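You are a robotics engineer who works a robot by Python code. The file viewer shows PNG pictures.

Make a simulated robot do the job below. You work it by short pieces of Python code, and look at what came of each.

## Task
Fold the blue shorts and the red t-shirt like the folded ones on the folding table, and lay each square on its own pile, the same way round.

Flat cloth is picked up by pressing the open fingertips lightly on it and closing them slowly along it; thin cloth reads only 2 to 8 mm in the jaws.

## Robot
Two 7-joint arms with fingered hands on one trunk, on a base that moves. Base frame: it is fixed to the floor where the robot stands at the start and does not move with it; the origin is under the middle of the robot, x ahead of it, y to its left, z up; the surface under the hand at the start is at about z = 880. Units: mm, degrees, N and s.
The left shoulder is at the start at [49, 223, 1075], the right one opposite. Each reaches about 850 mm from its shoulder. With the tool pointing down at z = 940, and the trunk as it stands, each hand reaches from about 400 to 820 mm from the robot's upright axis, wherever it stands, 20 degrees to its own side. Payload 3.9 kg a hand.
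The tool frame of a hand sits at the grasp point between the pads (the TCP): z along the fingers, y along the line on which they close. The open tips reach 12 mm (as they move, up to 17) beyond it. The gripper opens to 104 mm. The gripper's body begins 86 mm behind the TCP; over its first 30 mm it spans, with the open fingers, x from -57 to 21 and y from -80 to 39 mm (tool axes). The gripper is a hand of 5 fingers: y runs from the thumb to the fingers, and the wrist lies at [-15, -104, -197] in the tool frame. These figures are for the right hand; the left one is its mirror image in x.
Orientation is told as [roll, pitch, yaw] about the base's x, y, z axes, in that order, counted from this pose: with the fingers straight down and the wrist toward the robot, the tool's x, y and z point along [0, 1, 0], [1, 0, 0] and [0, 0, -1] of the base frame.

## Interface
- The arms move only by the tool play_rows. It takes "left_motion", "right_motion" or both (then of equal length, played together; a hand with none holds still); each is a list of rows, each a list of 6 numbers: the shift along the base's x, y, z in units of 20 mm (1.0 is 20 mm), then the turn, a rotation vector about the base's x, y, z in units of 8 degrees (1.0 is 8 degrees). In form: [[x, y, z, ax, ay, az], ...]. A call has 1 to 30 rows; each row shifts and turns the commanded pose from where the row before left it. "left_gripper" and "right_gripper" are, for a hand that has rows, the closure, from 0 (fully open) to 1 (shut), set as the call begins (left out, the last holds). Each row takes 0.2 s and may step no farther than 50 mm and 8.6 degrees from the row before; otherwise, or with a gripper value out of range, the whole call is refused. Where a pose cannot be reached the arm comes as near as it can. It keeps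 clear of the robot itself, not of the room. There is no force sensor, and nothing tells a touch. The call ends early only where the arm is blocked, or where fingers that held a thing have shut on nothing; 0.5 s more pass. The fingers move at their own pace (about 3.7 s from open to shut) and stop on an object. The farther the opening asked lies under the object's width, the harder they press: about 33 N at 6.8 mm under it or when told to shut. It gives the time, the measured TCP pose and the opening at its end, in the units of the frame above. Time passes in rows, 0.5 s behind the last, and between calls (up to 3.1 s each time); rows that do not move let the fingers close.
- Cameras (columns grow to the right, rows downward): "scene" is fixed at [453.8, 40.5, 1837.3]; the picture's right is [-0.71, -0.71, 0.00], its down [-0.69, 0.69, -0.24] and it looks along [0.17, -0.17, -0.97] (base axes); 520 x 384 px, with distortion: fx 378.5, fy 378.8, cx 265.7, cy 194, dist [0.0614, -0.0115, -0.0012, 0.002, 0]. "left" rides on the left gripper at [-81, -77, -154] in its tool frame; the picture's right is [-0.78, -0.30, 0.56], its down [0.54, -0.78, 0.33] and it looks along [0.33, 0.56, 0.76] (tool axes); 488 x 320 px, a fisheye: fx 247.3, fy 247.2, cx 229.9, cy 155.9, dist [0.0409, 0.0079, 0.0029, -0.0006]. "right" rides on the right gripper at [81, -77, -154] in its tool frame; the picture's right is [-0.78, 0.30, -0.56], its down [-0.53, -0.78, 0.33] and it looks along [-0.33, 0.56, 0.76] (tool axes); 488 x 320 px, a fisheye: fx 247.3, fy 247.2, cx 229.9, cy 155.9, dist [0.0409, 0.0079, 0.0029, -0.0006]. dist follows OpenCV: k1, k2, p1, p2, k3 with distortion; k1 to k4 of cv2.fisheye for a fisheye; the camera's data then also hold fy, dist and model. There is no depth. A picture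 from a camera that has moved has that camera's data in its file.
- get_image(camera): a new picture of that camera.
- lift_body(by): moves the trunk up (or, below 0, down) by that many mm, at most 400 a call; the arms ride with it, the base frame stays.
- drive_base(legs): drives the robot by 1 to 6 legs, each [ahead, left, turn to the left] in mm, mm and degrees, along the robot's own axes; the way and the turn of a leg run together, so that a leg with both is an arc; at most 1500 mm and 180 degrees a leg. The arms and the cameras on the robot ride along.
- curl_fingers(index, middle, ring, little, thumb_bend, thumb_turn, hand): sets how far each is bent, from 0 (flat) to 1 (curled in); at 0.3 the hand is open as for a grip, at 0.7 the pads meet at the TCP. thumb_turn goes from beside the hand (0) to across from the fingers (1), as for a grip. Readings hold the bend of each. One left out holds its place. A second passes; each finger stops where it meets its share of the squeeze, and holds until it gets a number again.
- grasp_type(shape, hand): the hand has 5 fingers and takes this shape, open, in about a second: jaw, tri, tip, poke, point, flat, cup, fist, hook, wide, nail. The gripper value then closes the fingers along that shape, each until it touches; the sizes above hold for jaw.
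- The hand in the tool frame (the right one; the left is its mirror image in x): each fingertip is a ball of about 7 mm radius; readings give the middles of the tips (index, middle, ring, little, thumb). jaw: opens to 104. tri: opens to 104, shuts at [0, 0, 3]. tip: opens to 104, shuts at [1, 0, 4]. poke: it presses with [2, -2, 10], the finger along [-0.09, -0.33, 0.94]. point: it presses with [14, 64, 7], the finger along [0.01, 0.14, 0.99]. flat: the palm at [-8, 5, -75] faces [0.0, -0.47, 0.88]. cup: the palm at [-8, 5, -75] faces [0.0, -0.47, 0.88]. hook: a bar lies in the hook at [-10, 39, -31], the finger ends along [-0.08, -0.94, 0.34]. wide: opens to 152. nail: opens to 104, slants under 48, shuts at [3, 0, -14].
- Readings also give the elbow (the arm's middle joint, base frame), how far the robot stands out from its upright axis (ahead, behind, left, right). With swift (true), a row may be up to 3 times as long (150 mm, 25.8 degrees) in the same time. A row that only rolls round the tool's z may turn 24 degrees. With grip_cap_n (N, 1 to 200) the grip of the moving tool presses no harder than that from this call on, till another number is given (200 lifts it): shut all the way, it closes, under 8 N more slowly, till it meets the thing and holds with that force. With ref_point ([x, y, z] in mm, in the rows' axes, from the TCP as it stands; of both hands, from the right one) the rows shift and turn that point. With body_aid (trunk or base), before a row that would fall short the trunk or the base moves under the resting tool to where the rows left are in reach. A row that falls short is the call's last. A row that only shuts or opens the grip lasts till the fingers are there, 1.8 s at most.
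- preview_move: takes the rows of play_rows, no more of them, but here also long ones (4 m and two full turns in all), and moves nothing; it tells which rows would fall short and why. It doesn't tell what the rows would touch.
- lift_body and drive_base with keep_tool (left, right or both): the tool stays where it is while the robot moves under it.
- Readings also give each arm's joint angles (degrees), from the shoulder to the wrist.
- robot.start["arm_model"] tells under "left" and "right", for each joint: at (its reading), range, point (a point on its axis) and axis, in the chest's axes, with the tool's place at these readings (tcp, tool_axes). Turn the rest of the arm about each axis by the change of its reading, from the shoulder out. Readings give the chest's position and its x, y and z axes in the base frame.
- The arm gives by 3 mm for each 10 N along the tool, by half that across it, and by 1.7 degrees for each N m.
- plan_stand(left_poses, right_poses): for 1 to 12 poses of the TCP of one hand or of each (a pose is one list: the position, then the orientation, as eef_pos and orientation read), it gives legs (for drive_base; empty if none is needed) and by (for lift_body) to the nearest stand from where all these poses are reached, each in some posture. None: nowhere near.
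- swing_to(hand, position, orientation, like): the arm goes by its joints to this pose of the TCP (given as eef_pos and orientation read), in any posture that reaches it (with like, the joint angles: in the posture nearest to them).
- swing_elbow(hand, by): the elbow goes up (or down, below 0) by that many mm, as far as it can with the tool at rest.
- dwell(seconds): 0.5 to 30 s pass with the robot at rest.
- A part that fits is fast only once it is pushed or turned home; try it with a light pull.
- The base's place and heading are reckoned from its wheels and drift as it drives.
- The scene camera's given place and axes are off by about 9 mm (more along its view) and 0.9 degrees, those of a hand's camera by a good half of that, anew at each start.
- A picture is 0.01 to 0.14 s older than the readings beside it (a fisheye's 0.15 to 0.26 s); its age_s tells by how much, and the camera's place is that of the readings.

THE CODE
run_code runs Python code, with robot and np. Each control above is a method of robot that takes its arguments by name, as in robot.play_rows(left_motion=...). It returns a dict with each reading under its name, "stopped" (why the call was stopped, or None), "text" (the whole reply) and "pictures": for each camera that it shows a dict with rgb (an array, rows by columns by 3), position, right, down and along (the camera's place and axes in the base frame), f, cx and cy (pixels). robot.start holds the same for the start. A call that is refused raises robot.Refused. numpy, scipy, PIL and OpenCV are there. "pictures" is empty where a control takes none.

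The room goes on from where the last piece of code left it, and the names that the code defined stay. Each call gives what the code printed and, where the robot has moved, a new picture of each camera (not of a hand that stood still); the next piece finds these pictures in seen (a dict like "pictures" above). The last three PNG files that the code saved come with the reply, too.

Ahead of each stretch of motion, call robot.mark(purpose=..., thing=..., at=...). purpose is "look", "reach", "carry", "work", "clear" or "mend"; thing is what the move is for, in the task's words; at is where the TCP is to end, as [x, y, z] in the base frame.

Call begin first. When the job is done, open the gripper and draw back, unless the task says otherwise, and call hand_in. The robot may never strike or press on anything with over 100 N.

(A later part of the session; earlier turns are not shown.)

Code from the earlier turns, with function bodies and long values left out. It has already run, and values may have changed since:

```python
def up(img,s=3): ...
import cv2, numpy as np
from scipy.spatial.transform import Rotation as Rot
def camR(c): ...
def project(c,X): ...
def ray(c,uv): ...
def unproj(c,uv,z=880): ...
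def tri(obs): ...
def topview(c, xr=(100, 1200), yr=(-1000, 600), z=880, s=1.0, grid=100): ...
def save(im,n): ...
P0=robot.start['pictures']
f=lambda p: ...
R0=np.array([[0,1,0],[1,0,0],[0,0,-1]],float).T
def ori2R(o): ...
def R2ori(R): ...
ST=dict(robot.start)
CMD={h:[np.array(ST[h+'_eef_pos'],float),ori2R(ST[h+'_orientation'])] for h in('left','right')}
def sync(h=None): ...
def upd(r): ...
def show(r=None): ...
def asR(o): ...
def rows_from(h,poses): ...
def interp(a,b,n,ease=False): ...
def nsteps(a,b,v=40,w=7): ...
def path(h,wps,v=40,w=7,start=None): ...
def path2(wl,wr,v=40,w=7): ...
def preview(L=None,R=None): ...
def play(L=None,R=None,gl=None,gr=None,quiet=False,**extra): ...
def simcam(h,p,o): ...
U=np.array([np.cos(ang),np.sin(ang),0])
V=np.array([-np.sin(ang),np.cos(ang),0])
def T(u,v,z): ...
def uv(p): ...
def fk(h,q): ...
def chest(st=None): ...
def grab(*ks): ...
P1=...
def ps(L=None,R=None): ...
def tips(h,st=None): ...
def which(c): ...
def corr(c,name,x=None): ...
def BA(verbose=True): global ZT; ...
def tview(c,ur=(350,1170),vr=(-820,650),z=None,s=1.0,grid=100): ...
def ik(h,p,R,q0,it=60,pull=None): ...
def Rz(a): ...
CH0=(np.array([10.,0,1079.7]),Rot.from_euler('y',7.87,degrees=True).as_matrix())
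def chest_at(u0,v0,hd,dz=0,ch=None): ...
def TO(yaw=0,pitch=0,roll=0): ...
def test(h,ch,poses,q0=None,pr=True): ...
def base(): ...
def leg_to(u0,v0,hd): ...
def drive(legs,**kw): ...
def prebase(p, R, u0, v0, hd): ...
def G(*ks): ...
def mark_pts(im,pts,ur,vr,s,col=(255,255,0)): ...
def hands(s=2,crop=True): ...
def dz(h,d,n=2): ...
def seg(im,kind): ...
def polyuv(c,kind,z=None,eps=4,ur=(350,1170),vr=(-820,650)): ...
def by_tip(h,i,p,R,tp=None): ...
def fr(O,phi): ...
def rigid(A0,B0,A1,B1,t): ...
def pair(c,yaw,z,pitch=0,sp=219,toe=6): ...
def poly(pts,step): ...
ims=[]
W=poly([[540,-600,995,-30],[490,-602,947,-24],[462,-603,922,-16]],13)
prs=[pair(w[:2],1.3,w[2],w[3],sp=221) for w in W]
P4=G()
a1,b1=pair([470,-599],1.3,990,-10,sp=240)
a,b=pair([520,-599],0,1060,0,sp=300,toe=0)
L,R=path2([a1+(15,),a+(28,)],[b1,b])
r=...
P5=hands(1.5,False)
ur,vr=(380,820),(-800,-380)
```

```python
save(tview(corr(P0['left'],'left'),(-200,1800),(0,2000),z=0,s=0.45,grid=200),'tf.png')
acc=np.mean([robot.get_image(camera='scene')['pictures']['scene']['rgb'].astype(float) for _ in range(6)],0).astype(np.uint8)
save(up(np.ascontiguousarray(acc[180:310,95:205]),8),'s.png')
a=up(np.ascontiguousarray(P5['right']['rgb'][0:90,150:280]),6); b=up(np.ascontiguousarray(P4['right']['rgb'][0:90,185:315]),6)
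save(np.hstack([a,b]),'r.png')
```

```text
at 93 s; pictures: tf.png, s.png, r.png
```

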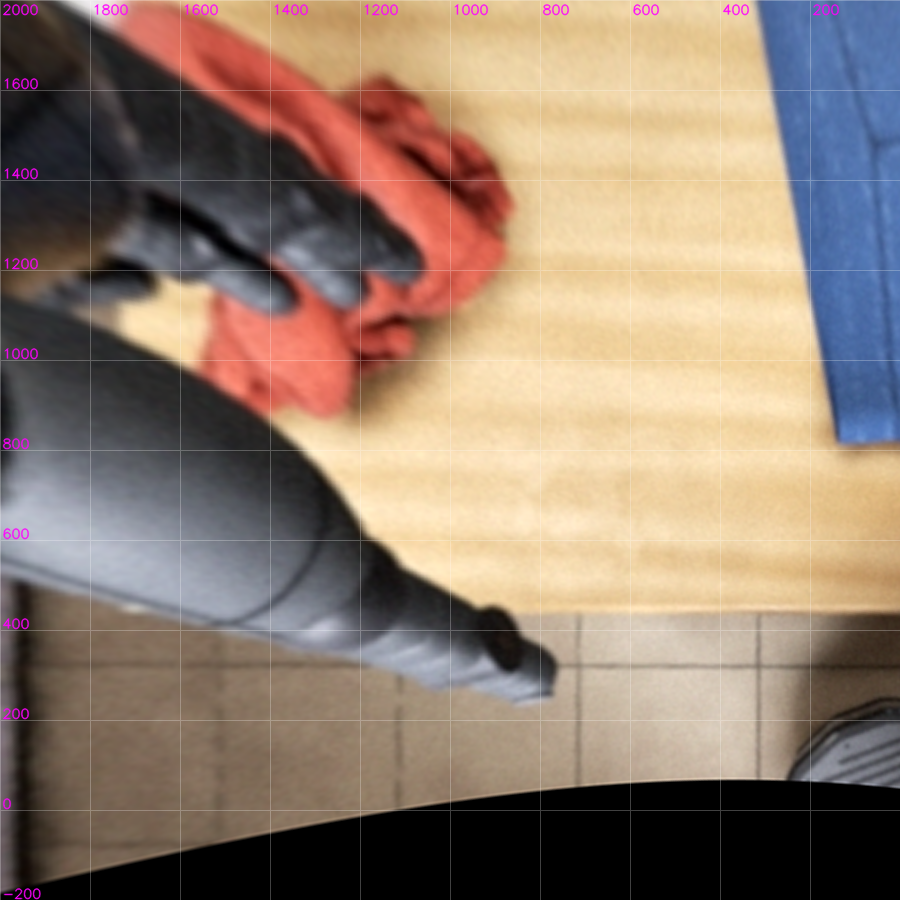

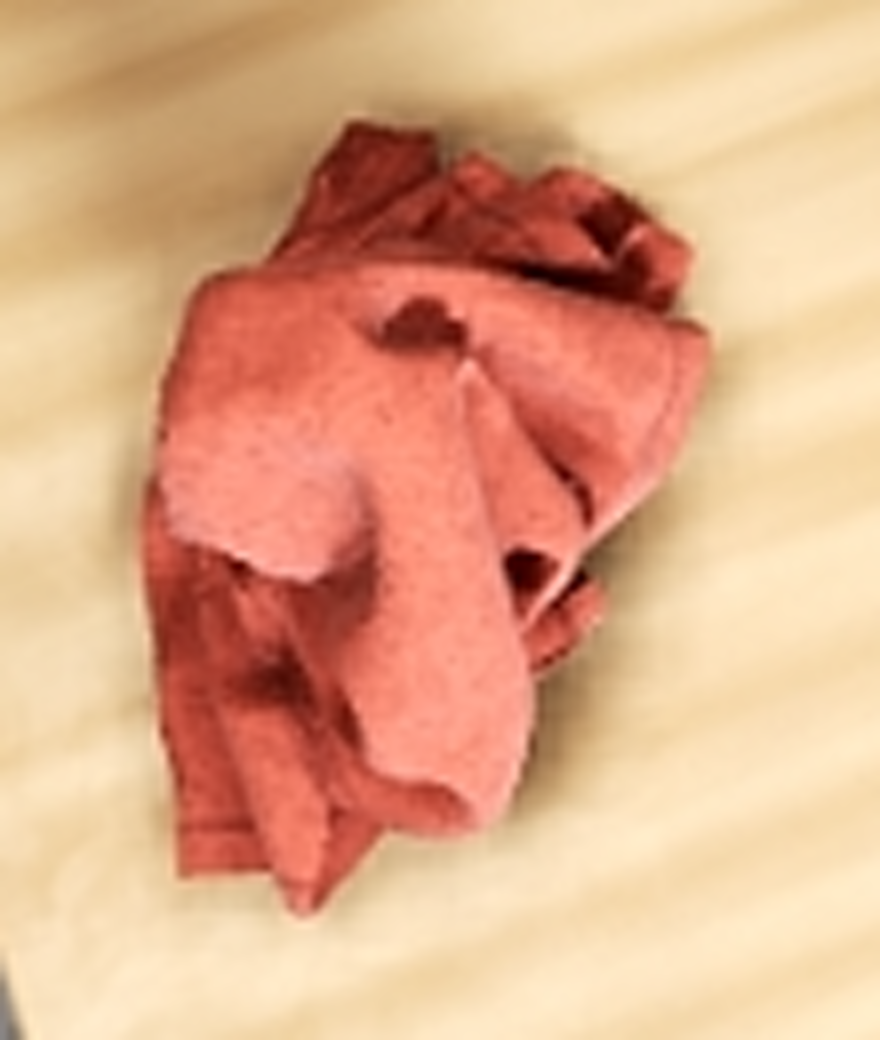

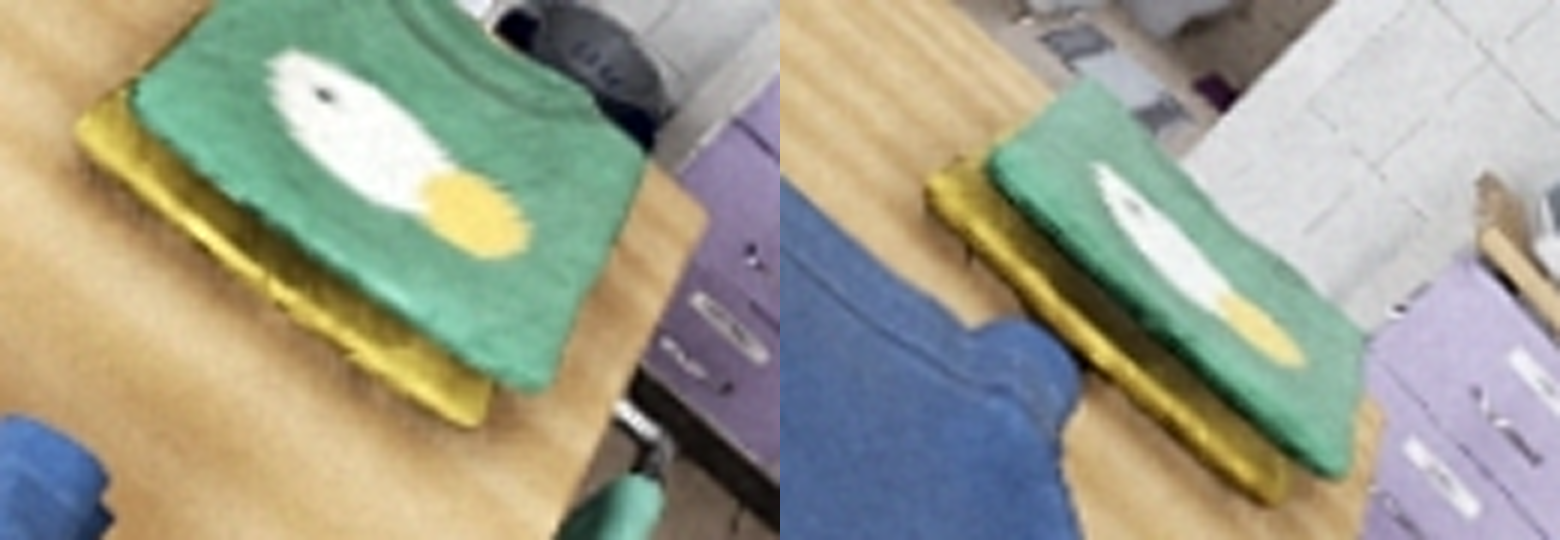

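```python
X,e=tri([(corr(P0['scene'],'scene'),f((365,645))),(corr(P0['left'],'left'),f((505,310)))]); print(uv(X),X[2],e)
eye=[(corr(P1['right'],'right'),f((371,191)),(0,0)),(P5['right'],(150+(323+.5)/6-.5,(94+.5)/6-.5),(0,8)),(P4['right'],(185+(1135-780+.5)/6-.5,(205+.5)/6-.5),(0,8))]
ob=[]
for c,p,o in eye:
    d=dict(c); d['position']=c['position']+T(o[0],o[1],0); ob.append((d,p))
X2,e=tri(ob); print('fish eye',uv(X2),X2[2],e)
if X[2]<1015:
    robot.mark(purpose='reach',thing='red t-shirt',at=T(600,550,1060).round().tolist())
    r=drive([leg_to(100,400,0)])
    P6=G()
    save(up(P6['right']['rgb'],3),'r.png'); save(up(P6['left']['rgb'],3),'l.png')
    ur,vr=(480,820),(270,610)
    save(np.hstack([tview(P6[k],ur,vr,z=920,s=1.5,grid=50) for k in('scene','left','right')]),'t.png')
```

```text
[699.12299083 435.73008495] 988.1477260844406 [2.916185372606464, 2.916185372606533]
fish eye [ 927.95909241 -602.42036974] 916.0116479360479 [1.0820373767939049, 1.6388745478853175, 1.6523157727023452]
t 98.4 base [237.6, 345.5, -20.8] chest [250.3, 340.4, 1076.8]
  left [746.4, 309.6, 1059.5] [0.1, 0.0, -21.8] gap 57.4 err [0. 0. 0.] q [121, 44, -82, 113, 80, -92, 67]
  right [637.6, 30.1, 1059.3] [0.0, -0.1, -21.4] gap 57.4 err [0. 0. 0.] q [122, 44, -83, 113, 80, -92, 68]
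  stand uv [ 98.  407.7] 0.2
at 98 s; pictures: scene, right, left, r.png, l.png, t.png
```

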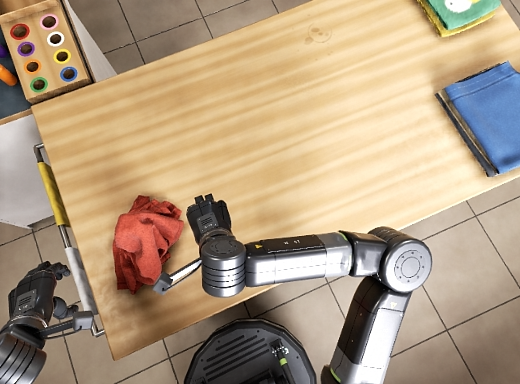

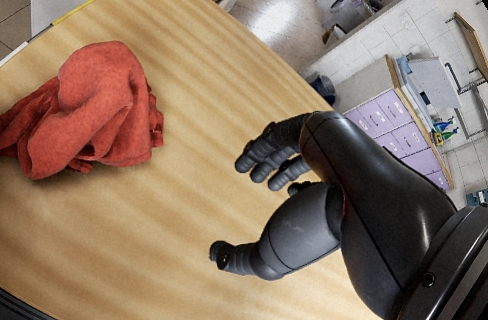

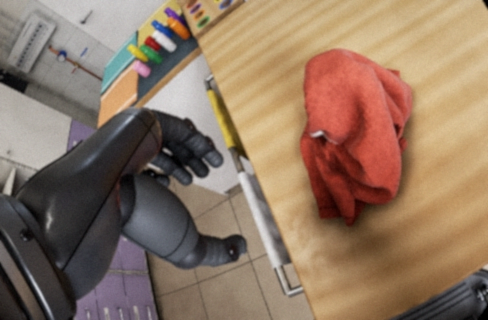

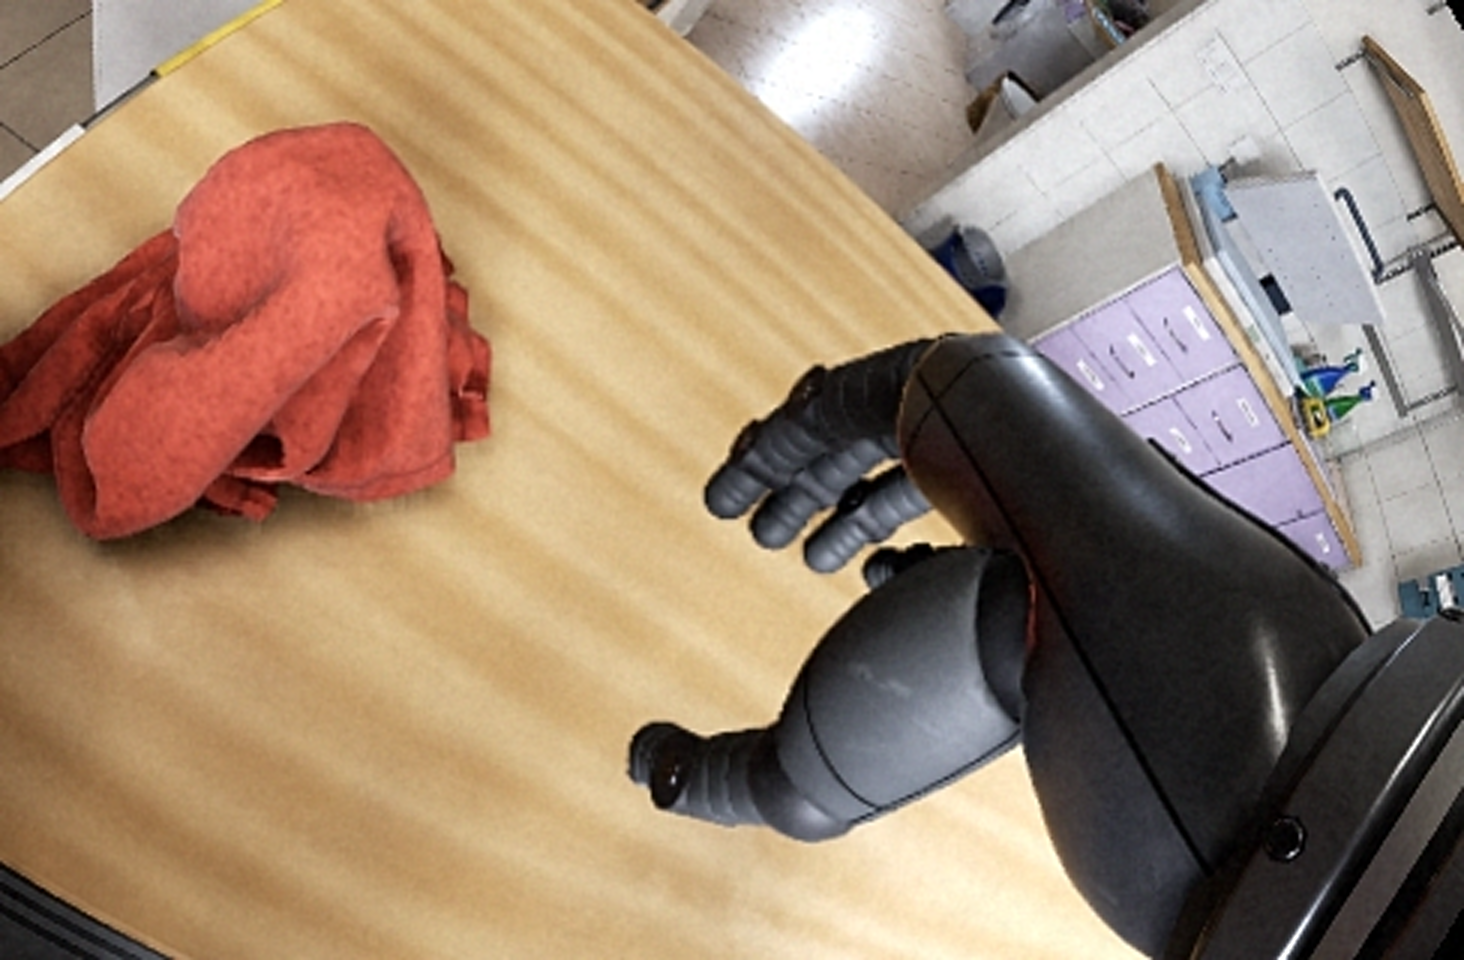

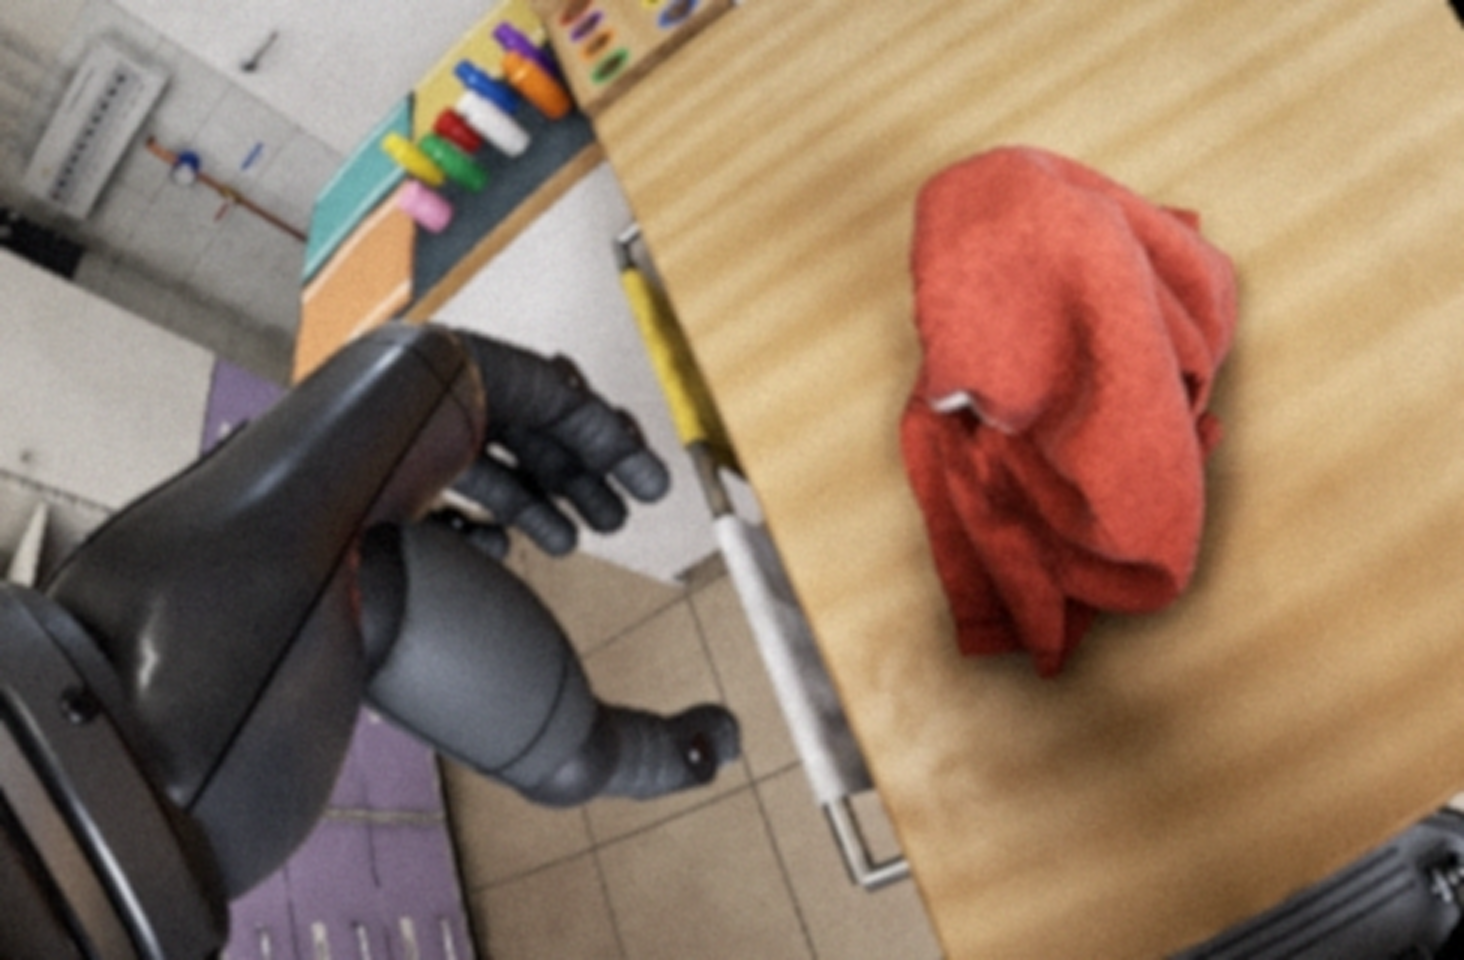

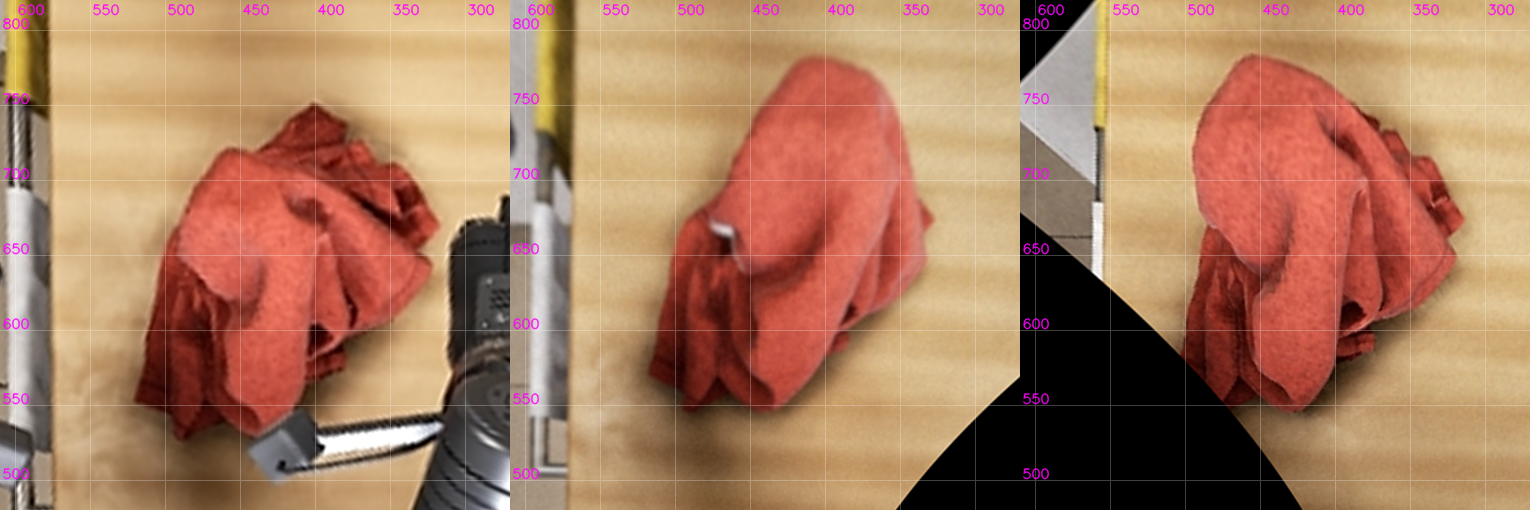

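```python
U0=U.copy();V0=V.copy(); ORG=np.zeros(3); ANG=-21.0
def setframe(org,a):
    global ORG,ANG,U,V
    ORG=np.array([org[0],org[1],0.]); ANG=a; r=np.radians(a); U=np.array([np.cos(r),np.sin(r),0]); V=np.array([-np.sin(r),np.cos(r),0])
def T(u,v,z): return ORG+U*u+V*v+np.array([0,0,z])
def uv(p):
    p=np.asarray(p,float); x=p[0]-ORG[0]; y=p[1]-ORG[1]; return np.array([x*U[0]+y*U[1],x*V[0]+y*V[1]])
def uvz(p): return np.r_[uv(p),p[2]].round(0)
def TO(yaw=0,pitch=0,roll=0): return ori2R([roll,pitch,yaw+ANG])
def scene_now(c):
    d=dict(c); Z=Rz(ANG+21); d['position']=ORG+Z@c['position']
    for k in('right','down','along'): d[k]=Z@c[k]
    return d
def G(*ks,n=1):
    ks=ks or ('scene','left','right'); out={}
    for k in ks:
        ps_=[robot.get_image(camera=k)['pictures'][k] for _ in range(n)]
        c=corr(ps_[-1],k)
        if n>1: c['rgb']=np.mean([p['rgb'].astype(float) for p in ps_],0).astype(np.uint8)
        out[k]=scene_now(c) if k=='scene' else c
    return out
def tview(c,ur=(350,1170),vr=(-820,650),z=None,s=1.0,grid=100):
    z=ZT+3 if z is None else z
    us=ur[1]-np.arange(int((ur[1]-ur[0])*s))/s; vs=vr[1]-np.arange(int((vr[1]-vr[0])*s))/s
    Vv,Uu=np.meshgrid(vs,us); X=ORG+Uu[...,None]*U+Vv[...,None]*V; X[...,2]=z
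    p=project(c,X).astype(np.float32)
    im=cv2.remap(np.ascontiguousarray(c['rgb']),p[...,0],p[...,1],cv2.INTER_CUBIC)
    if grid:
        ov=im.copy()
        xs=range(int(np.ceil(ur[0]/grid)*grid),int(ur[1])+1,grid); ys=range(int(np.ceil(vr[0]/grid)*grid),int(vr[1])+1,grid)
        for x in xs: r=int((ur[1]-x)*s); cv2.line(ov,(0,r),(im.shape[1],r),(255,255,255),1)
        for y in ys: q=int((vr[1]-y)*s); cv2.line(ov,(q,0),(q,im.shape[0]),(255,255,255),1)
        im=cv2.addWeighted(ov,0.22,im,0.78,0)
        for x in xs: r=int((ur[1]-x)*s); cv2.putText(im,str(x),(2,r-2),0,0.45,(0,0,255),1,cv2.LINE_AA)
        for y in ys: q=int((vr[1]-y)*s); cv2.putText(im,str(y),(q+2,14),0,0.45,(0,0,255),1,cv2.LINE_AA)
    return im
def leg_to(u0,v0,hd):
    b=base(); tgt=T(u0,v0,0); th=((hd+ANG)-b[2]+180)%360-180
    d=Rz(-b[2])@(tgt-np.array([b[0],b[1],0])); t=np.radians(th)
    k=1 if abs(t)<1e-6 else np.sin(t/2)/(t/2)
    d=Rz(-th/2)@d/k
    return [float(d[0]),float(d[1]),float(th)]
def drive(legs,**kw):
    r=upd(robot.drive_base(legs=legs,**kw)); sync(); show(r); b=base(); print('  stand uv',uv(b[:2]).round(1),round(b[2]-ANG,1)); return r
def chest_at(u0,v0,hd,dz=0,ch=None):
    ch=ch or CH0; Z=Rz(hd+ANG); return T(u0,v0,dz)+Z@ch[0],Z@ch[1]
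def pair(c,yaw,z,pitch=0,sp=219,toe=6):
    y=np.radians(yaw); l=np.array([-np.sin(y),np.cos(y)]); c=np.array(c,float)
    M=Rz(yaw+ANG)@Rot.from_euler('y',pitch,degrees=True).as_matrix()
    return (T(*(c+l*sp/2),z),M@Rz(-toe)@R0),(T(*(c-l*sp/2),z),M@Rz(toe)@R0)
def shift_frame(du,dv,dth=0,about=(700,0)):
    # things truly at p (table frame) are seen by the hands at p+(du,dv), turned dth about 'about'
    c=T(about[0]+du,about[1]+dv,0); a=ANG+dth; r=np.radians(a)
    setframe(c-np.array([np.cos(r),np.sin(r),0])*about[0]-np.array([-np.sin(r),np.cos(r),0])*about[1],a)
P6=G(n=3)
ur,vr=(380,1160),(100,680)
save(np.hstack([tview(P6[k],ur,vr,z=880,s=0.9,grid=50) for k in('scene','left','right')]),'t.png')
ur,vr=(400,620),(450,670)
save(np.hstack([tview(P6[k],ur,vr,z=880,s=3,grid=25) for k in('scene','left')]),'t2.png')
```

```text
at 98 s; pictures: t.png, t2.png
```

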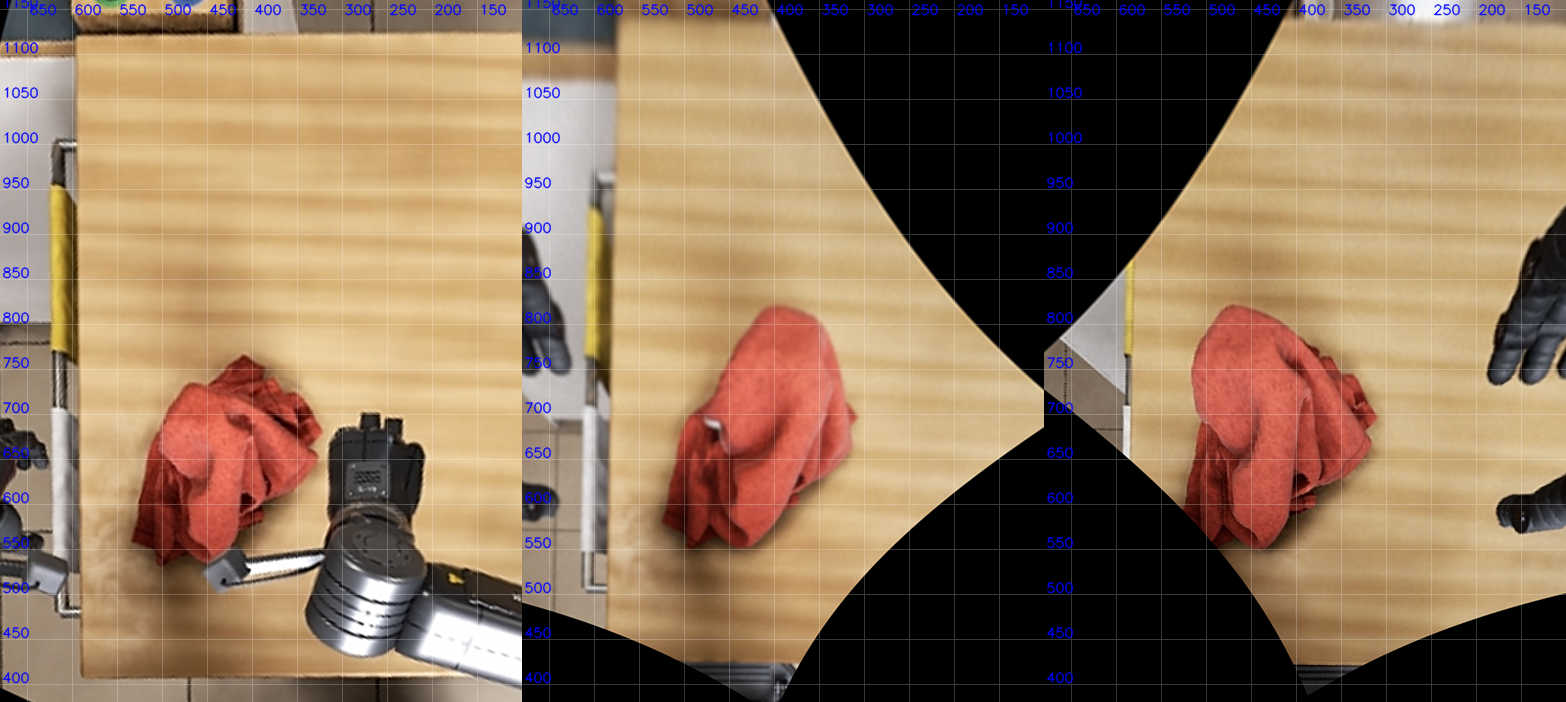

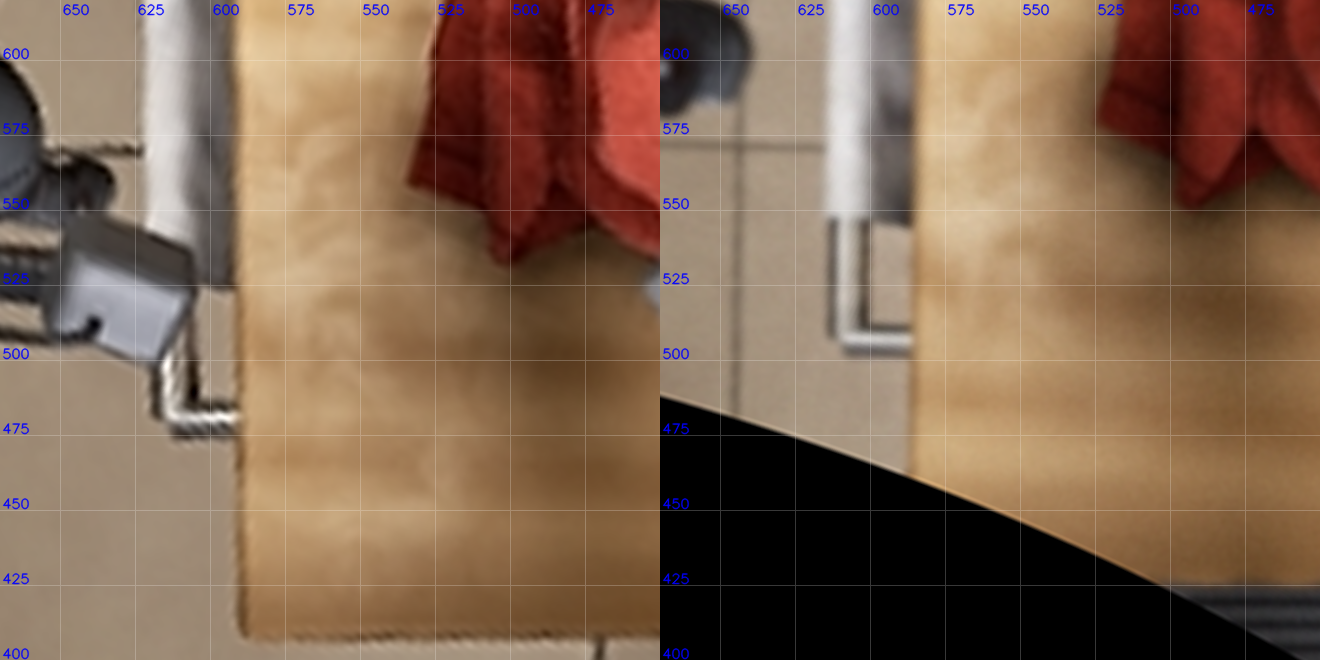

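```python
shift_frame(14,-8,-1.0,about=(650,430))
P6=G(n=4)
def crop(c,x0,y0,w,h,s):
    im=up(np.ascontiguousarray(c['rgb'][y0:y0+h,x0:x0+w]),s).copy()
    im=(255*(im/255.)**0.8).astype(np.uint8)
    for x in range((x0//20+1)*20,x0+w,20): cv2.putText(im,str(x),(int((x-x0+.5)*s)-10,12),0,0.4,(0,0,255),1); cv2.line(im,(int((x-x0+.5)*s),14),(int((x-x0+.5)*s),22),(0,0,255),1)
    for y in range((y0//20+1)*20,y0+h,20): cv2.putText(im,str(y),(10,int((y-y0+.5)*s)+4),0,0.4,(0,0,255),1); cv2.line(im,(0,int((y-y0+.5)*s)),(8,int((y-y0+.5)*s)),(0,0,255),1)
    return im
save(crop(P6['right'],0,30,180,165,6),'r.png'); save(crop(P6['left'],285,35,145,200,5),'l.png')
for n,o in {'b':[(P6['right'],f((454,472))),(P6['scene'],(183,221.4))],'a':[(P6['left'],f((963,658))),(P6['scene'],(117,289.1))],
 'a2':[(P6['left'],f((1047,676))),(P6['scene'],(132.5,293.8))],'c':[(P6['right'],f((262,521))),(P6['scene'],(170,256))],'d':[(P6['right'],f((489,436))),(P6['scene'],(181,211.5))]}.items():
    X,e=tri(o); print(n,uvz(X),np.round(e,1))
```

```text
b [648. 325. 897.] [0.2 0.2]
a [557. 527. 902.] [0.9 0.9]
a2 [534. 501. 887.] [1.9 1.9]
c [578. 383. 907.] [0.4 0.4]
d [674. 321. 898.] [0.5 0.5]
at 98 s; pictures: r.png, l.png
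```

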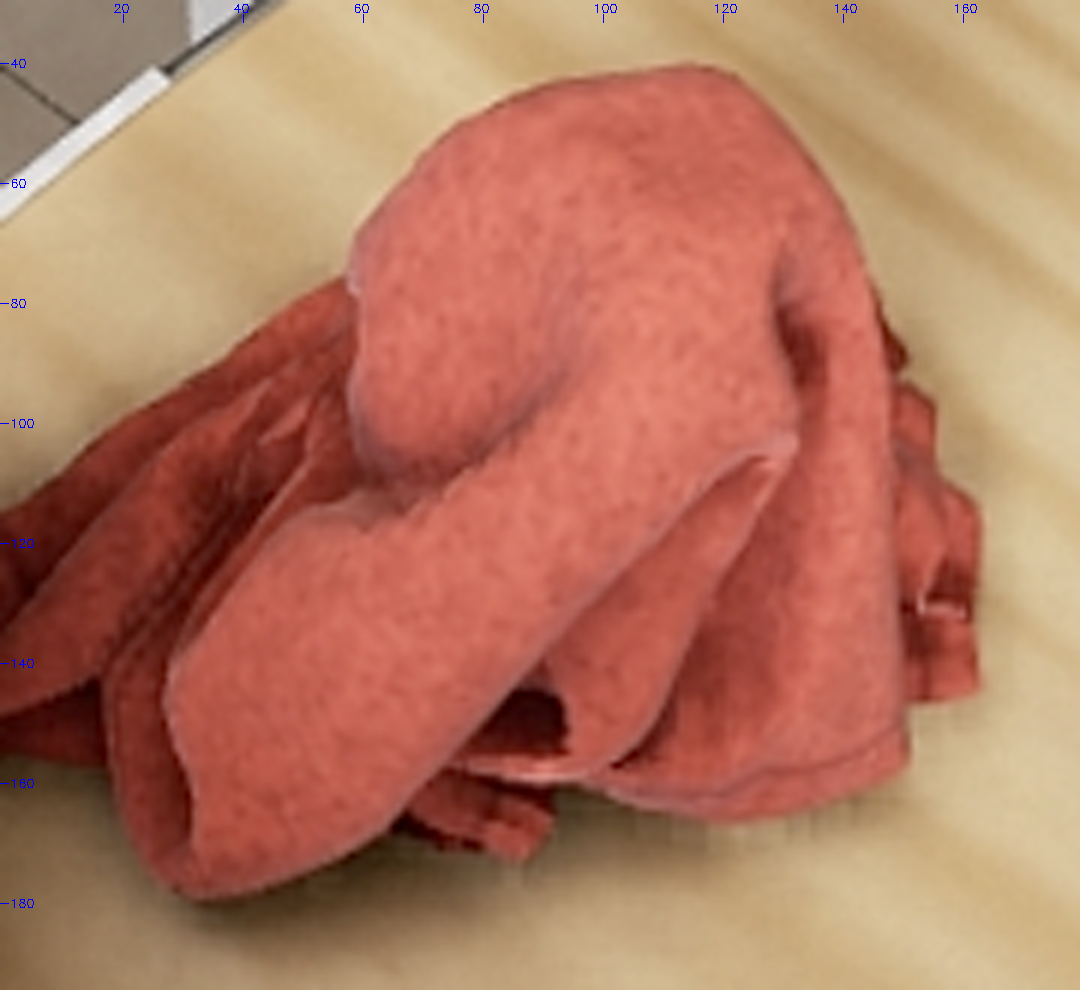

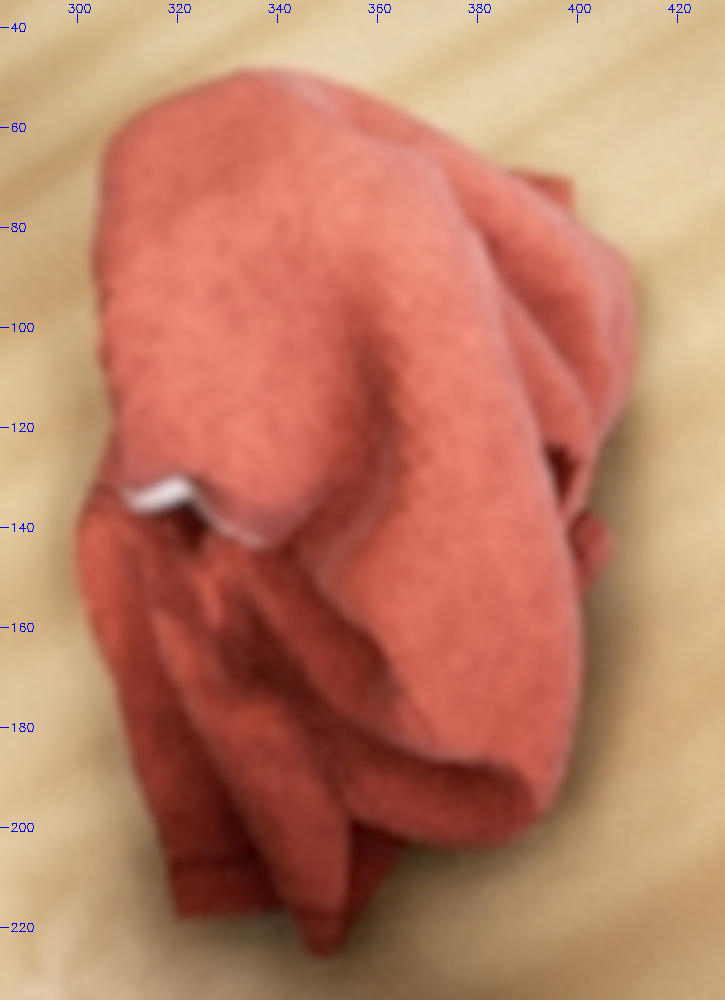

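```python
def fwd(y): return np.array([np.cos(np.radians(y)),np.sin(np.radians(y))])
gL=np.array([571,516]); yL=-15; gR=np.array([646,357]); yR=50
RL=TO(yL,-28); RR=TO(yR,-35)
hl=(T(*(gL-30*fwd(yL)),935),RL); hr=(T(*(gR-45*fwd(yR)),935),RR)
ml=(T(548,535,1000),TO(-9,-17)); mr=(T(600,290,1000),TO(30,-20))
L,R=path2([ml,hl],[mr,hr],v=22)
r=preview(L+[(T(*gL,906),RL)],R+[(T(*gR,908),RR)])
if 'every row is in reach' in r['text']:
    robot.mark(purpose='reach',thing='red t-shirt',at=T(*gR,908).round().tolist())
    r=play(L,R,gl=0.56,gr=0.56)
    P7=hands(); print(ST['left_fingertips'],ST['right_fingertips'])
    save(np.hstack([up(P7['left']['rgb'],1.5),up(P7['right']['rgb'],1.5)]),'h0.png')
```

```text
every row is in reach
left fingertips at the last pose, as now bent (base frame): [[753.0, 241.0, 921.0], [764.0, 255.0, 920.0], [772.0, 269.0, 923.0], [779.0, 284.0, 935.0], [706.0, 285.0, 886.0]]
right fingertips at the last pose, as now bent (base frame): [[765.0, 111.0, 926.0], [773.0, 96.0, 927.0], [780.0, 80.0, 930.0], [780.0, 64.0, 937.0], [715.0, 78.0, 886.0]]
t 101.0 base [237.6, 345.5, -20.8] chest [250.4, 341.0, 1075.9]
  left [706.1, 284.0, 935.2] [0.1, -28.0, -37.2] gap 44.5 err [-0.   0.6  0.2] q [99, 54, -93, 143, 24, -74, 84]
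  right [700.2, 69.3, 935.5] [0.0, -35.2, 28.1] gap 46.0 err [-0.1  0.6  0.5] q [93, 60, -90, 118, 56, -17, 31]
[[-5.7, 30.2, 4.1], [11.0, 30.8, 4.3], [26.6, 31.3, 0.2], [42.3, 32.2, -11.5], [-0.2, -31.0, 2.9]] [[6.0, 30.4, 4.3], [-10.9, 30.1, 2.9], [-27.4, 31.6, -0.4], [-43.2, 32.0, -12.1], [0.1, -31.5, 2.2]]
at 101 s; pictures: scene, right, left, h.png, h0.png
```

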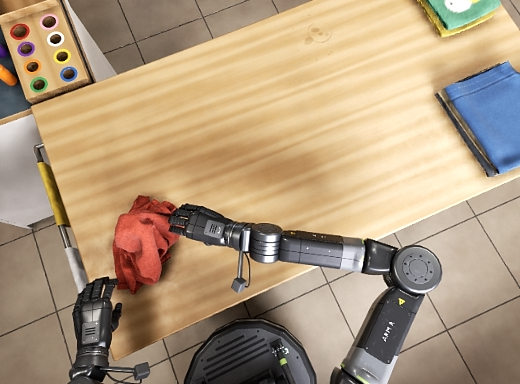

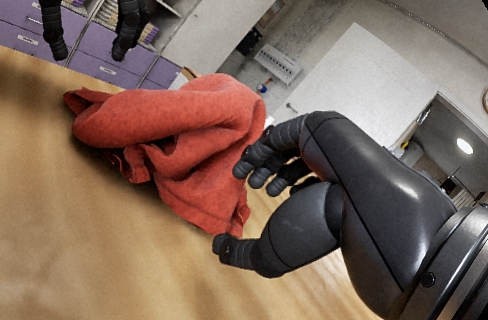

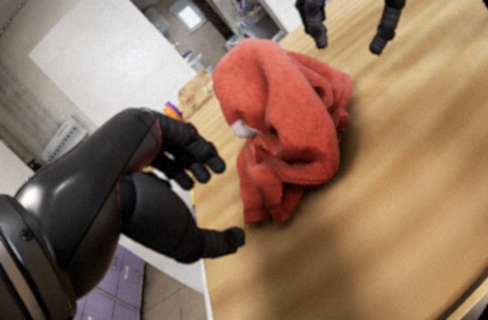

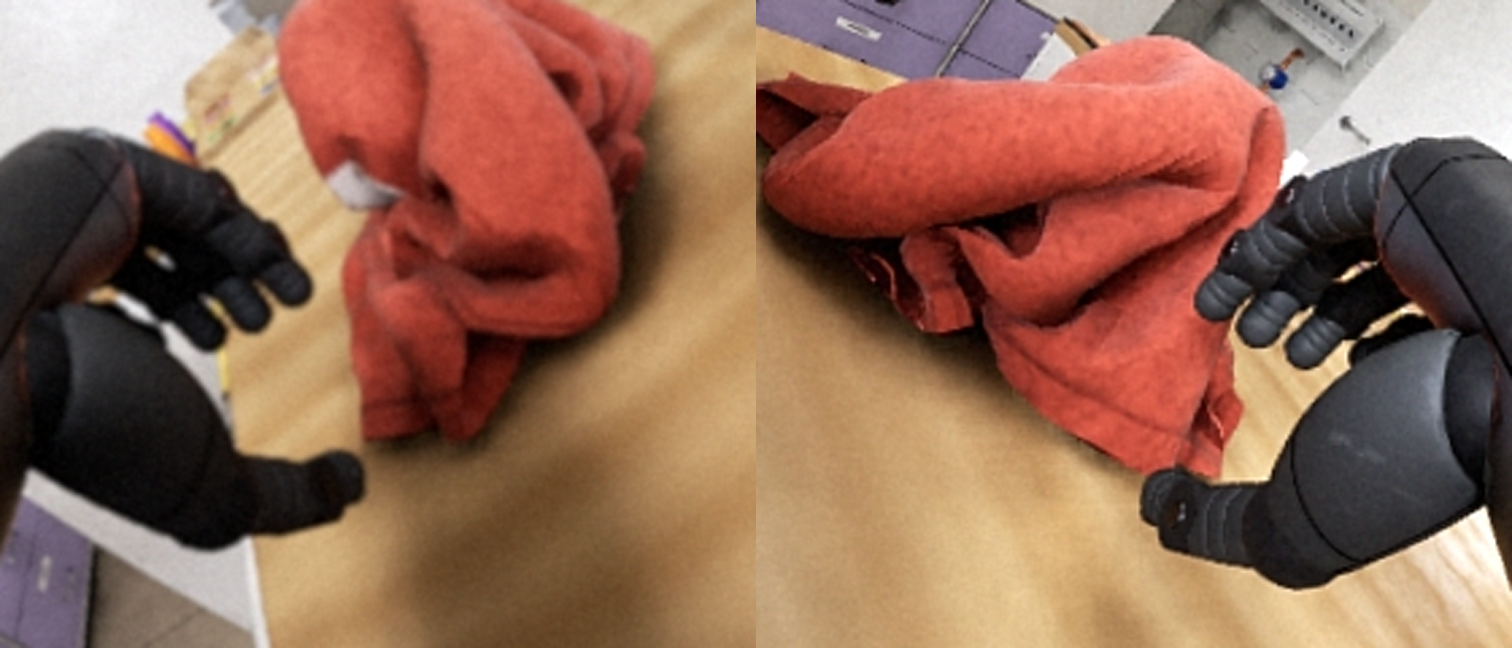

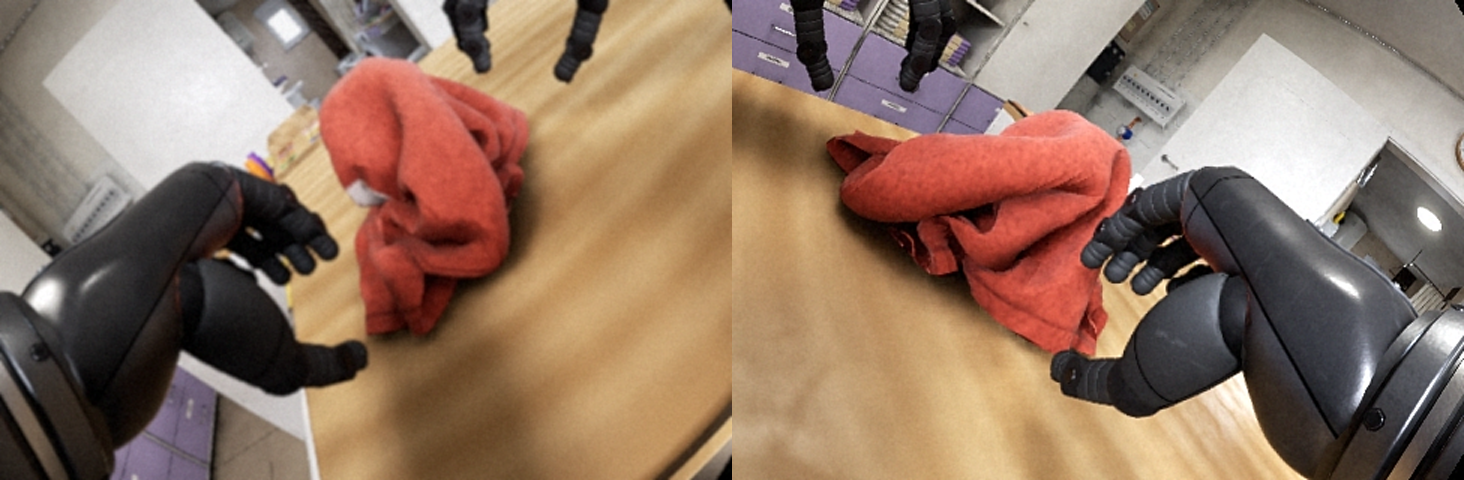

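```python
gL=np.array([570,517]); gR=np.array([644,352])
L,R=path2([(T(*(gL-18*fwd(yL)),909),RL,10),(T(*gL,906),RL,7)],[(T(*(gR-22*fwd(yR)),911),RR),(T(*gR,908),RR)])
r=play(L,R)
P7=G('left','right'); save(np.hstack([up(P7['left']['rgb'],1.5),up(P7['right']['rgb'],1.5)]),'h0.png')
robot.mark(purpose='work',thing='red t-shirt',at=T(*gR,900).round().tolist())
r=play(dz('left',-8,9),dz('right',-10,9),gl=1,gr=1)
P7=hands(); print(ST['left_fingertips'],ST['right_fingertips'])
```

```text
t 102.9 base [237.6, 345.6, -20.8] chest [250.2, 341.2, 1077.0]
  left [729.1, 267.5, 906.0] [0.0, -27.8, -37.2] gap 46.4 err [-0.4  0.9  0. ] q [95, 52, -96, 137, 18, -70, 85]
  right [736.5, 87.1, 908.7] [0.0, -35.0, 28.0] gap 45.6 err [0.2 1.2 0.7] q [87, 52, -87, 111, 50, -18, 34]
t 105.3 base [237.6, 345.6, -20.8] chest [250.4, 341.2, 1077.1]
  left [729.7, 267.1, 898.1] [0.0, -27.9, -37.2] gap 0.0 err [0.2 0.5 0.1] q [93, 51, -96, 136, 16, -69, 85]
  right [737.2, 86.9, 898.0] [0.0, -35.1, 28.0] gap 0.0 err [0.9 1.  0. ] q [85, 52, -86, 110, 48, -17, 34]
[[-5.6, 1.7, 4.1], [11.4, -0.3, 5.3], [27.0, 0.3, -0.1], [43.3, 2.6, -11.6], [0.3, -11.6, 3.4]] [[7.5, 4.8, 5.4], [-10.9, 3.2, 4.2], [-28.2, -0.1, 0.4], [-42.6, 0.8, -12.1], [0.4, -7.5, 3.8]]
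at 106 s; pictures: scene, right, left, h0.png, h.png
```

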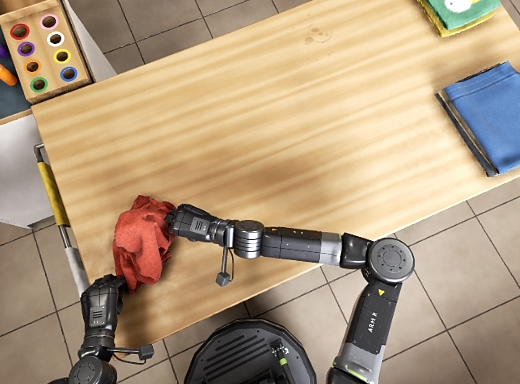

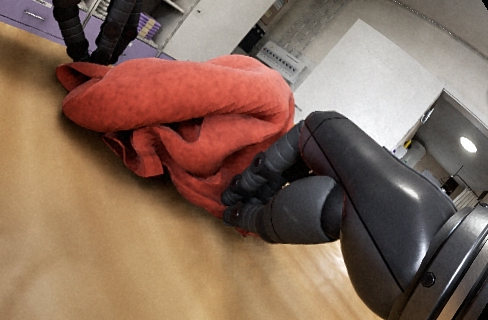

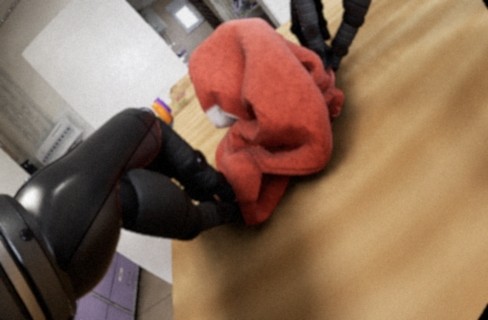

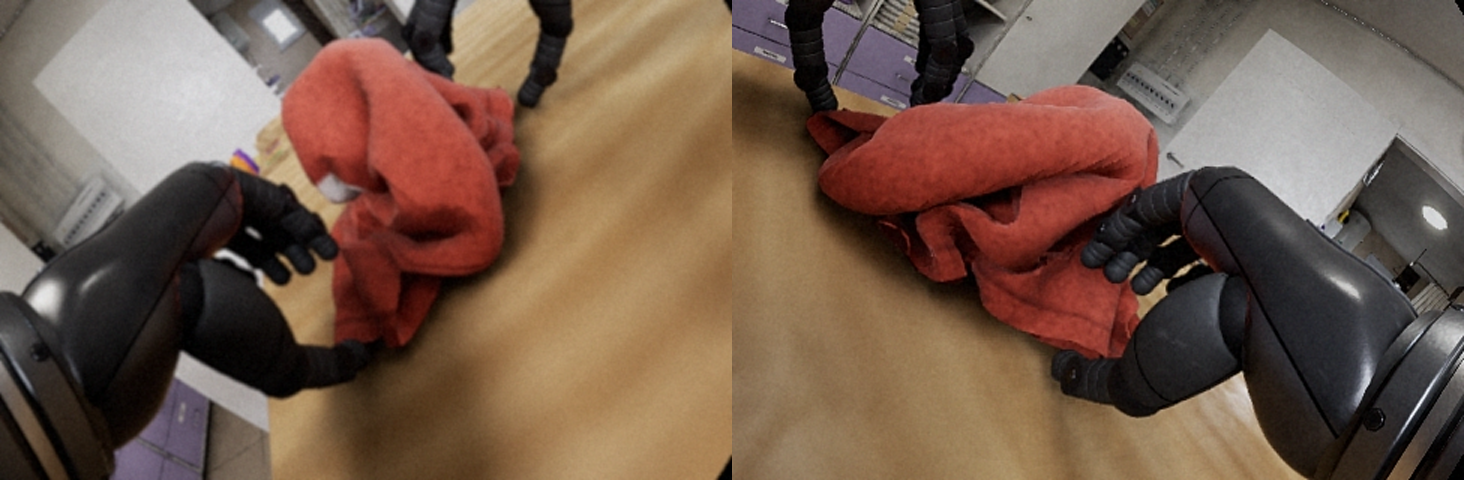

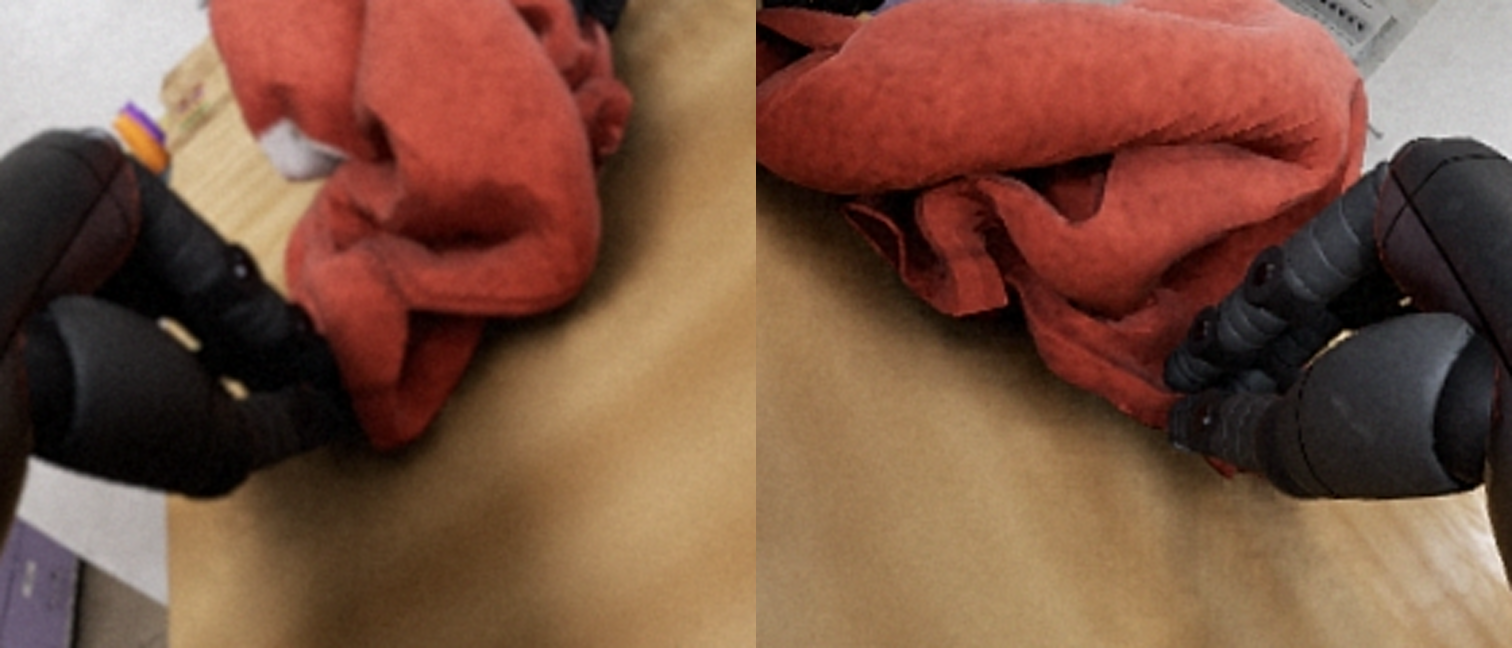

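```python
robot.mark(purpose='work',thing='red t-shirt',at=T(640,335,960).round().tolist())
r=play(interp(CMD['left'],(T(572,520,950),RL),5,True),interp(CMD['right'],(T(640,338,960),RR),5,True))
P7=hands(); save(crop(P7['scene'],70,170,170,170,5),'s.png')
```

```text
t 108.1 base [237.6, 345.6, -20.8] chest [250.5, 341.1, 1077.0]
  left [732.9, 269.5, 949.6] [0.0, -27.9, -37.2] gap 0.0 err [ 0.4  0.8 -0.4] q [101, 52, -93, 137, 28, -70, 82]
  right [727.3, 74.9, 960.6] [0.0, -35.1, 28.0] gap 0.0 err [-0.1  0.4  0.6] q [98, 56, -91, 113, 63, -19, 28]
at 108 s; pictures: scene, right, left, h.png, s.png
```

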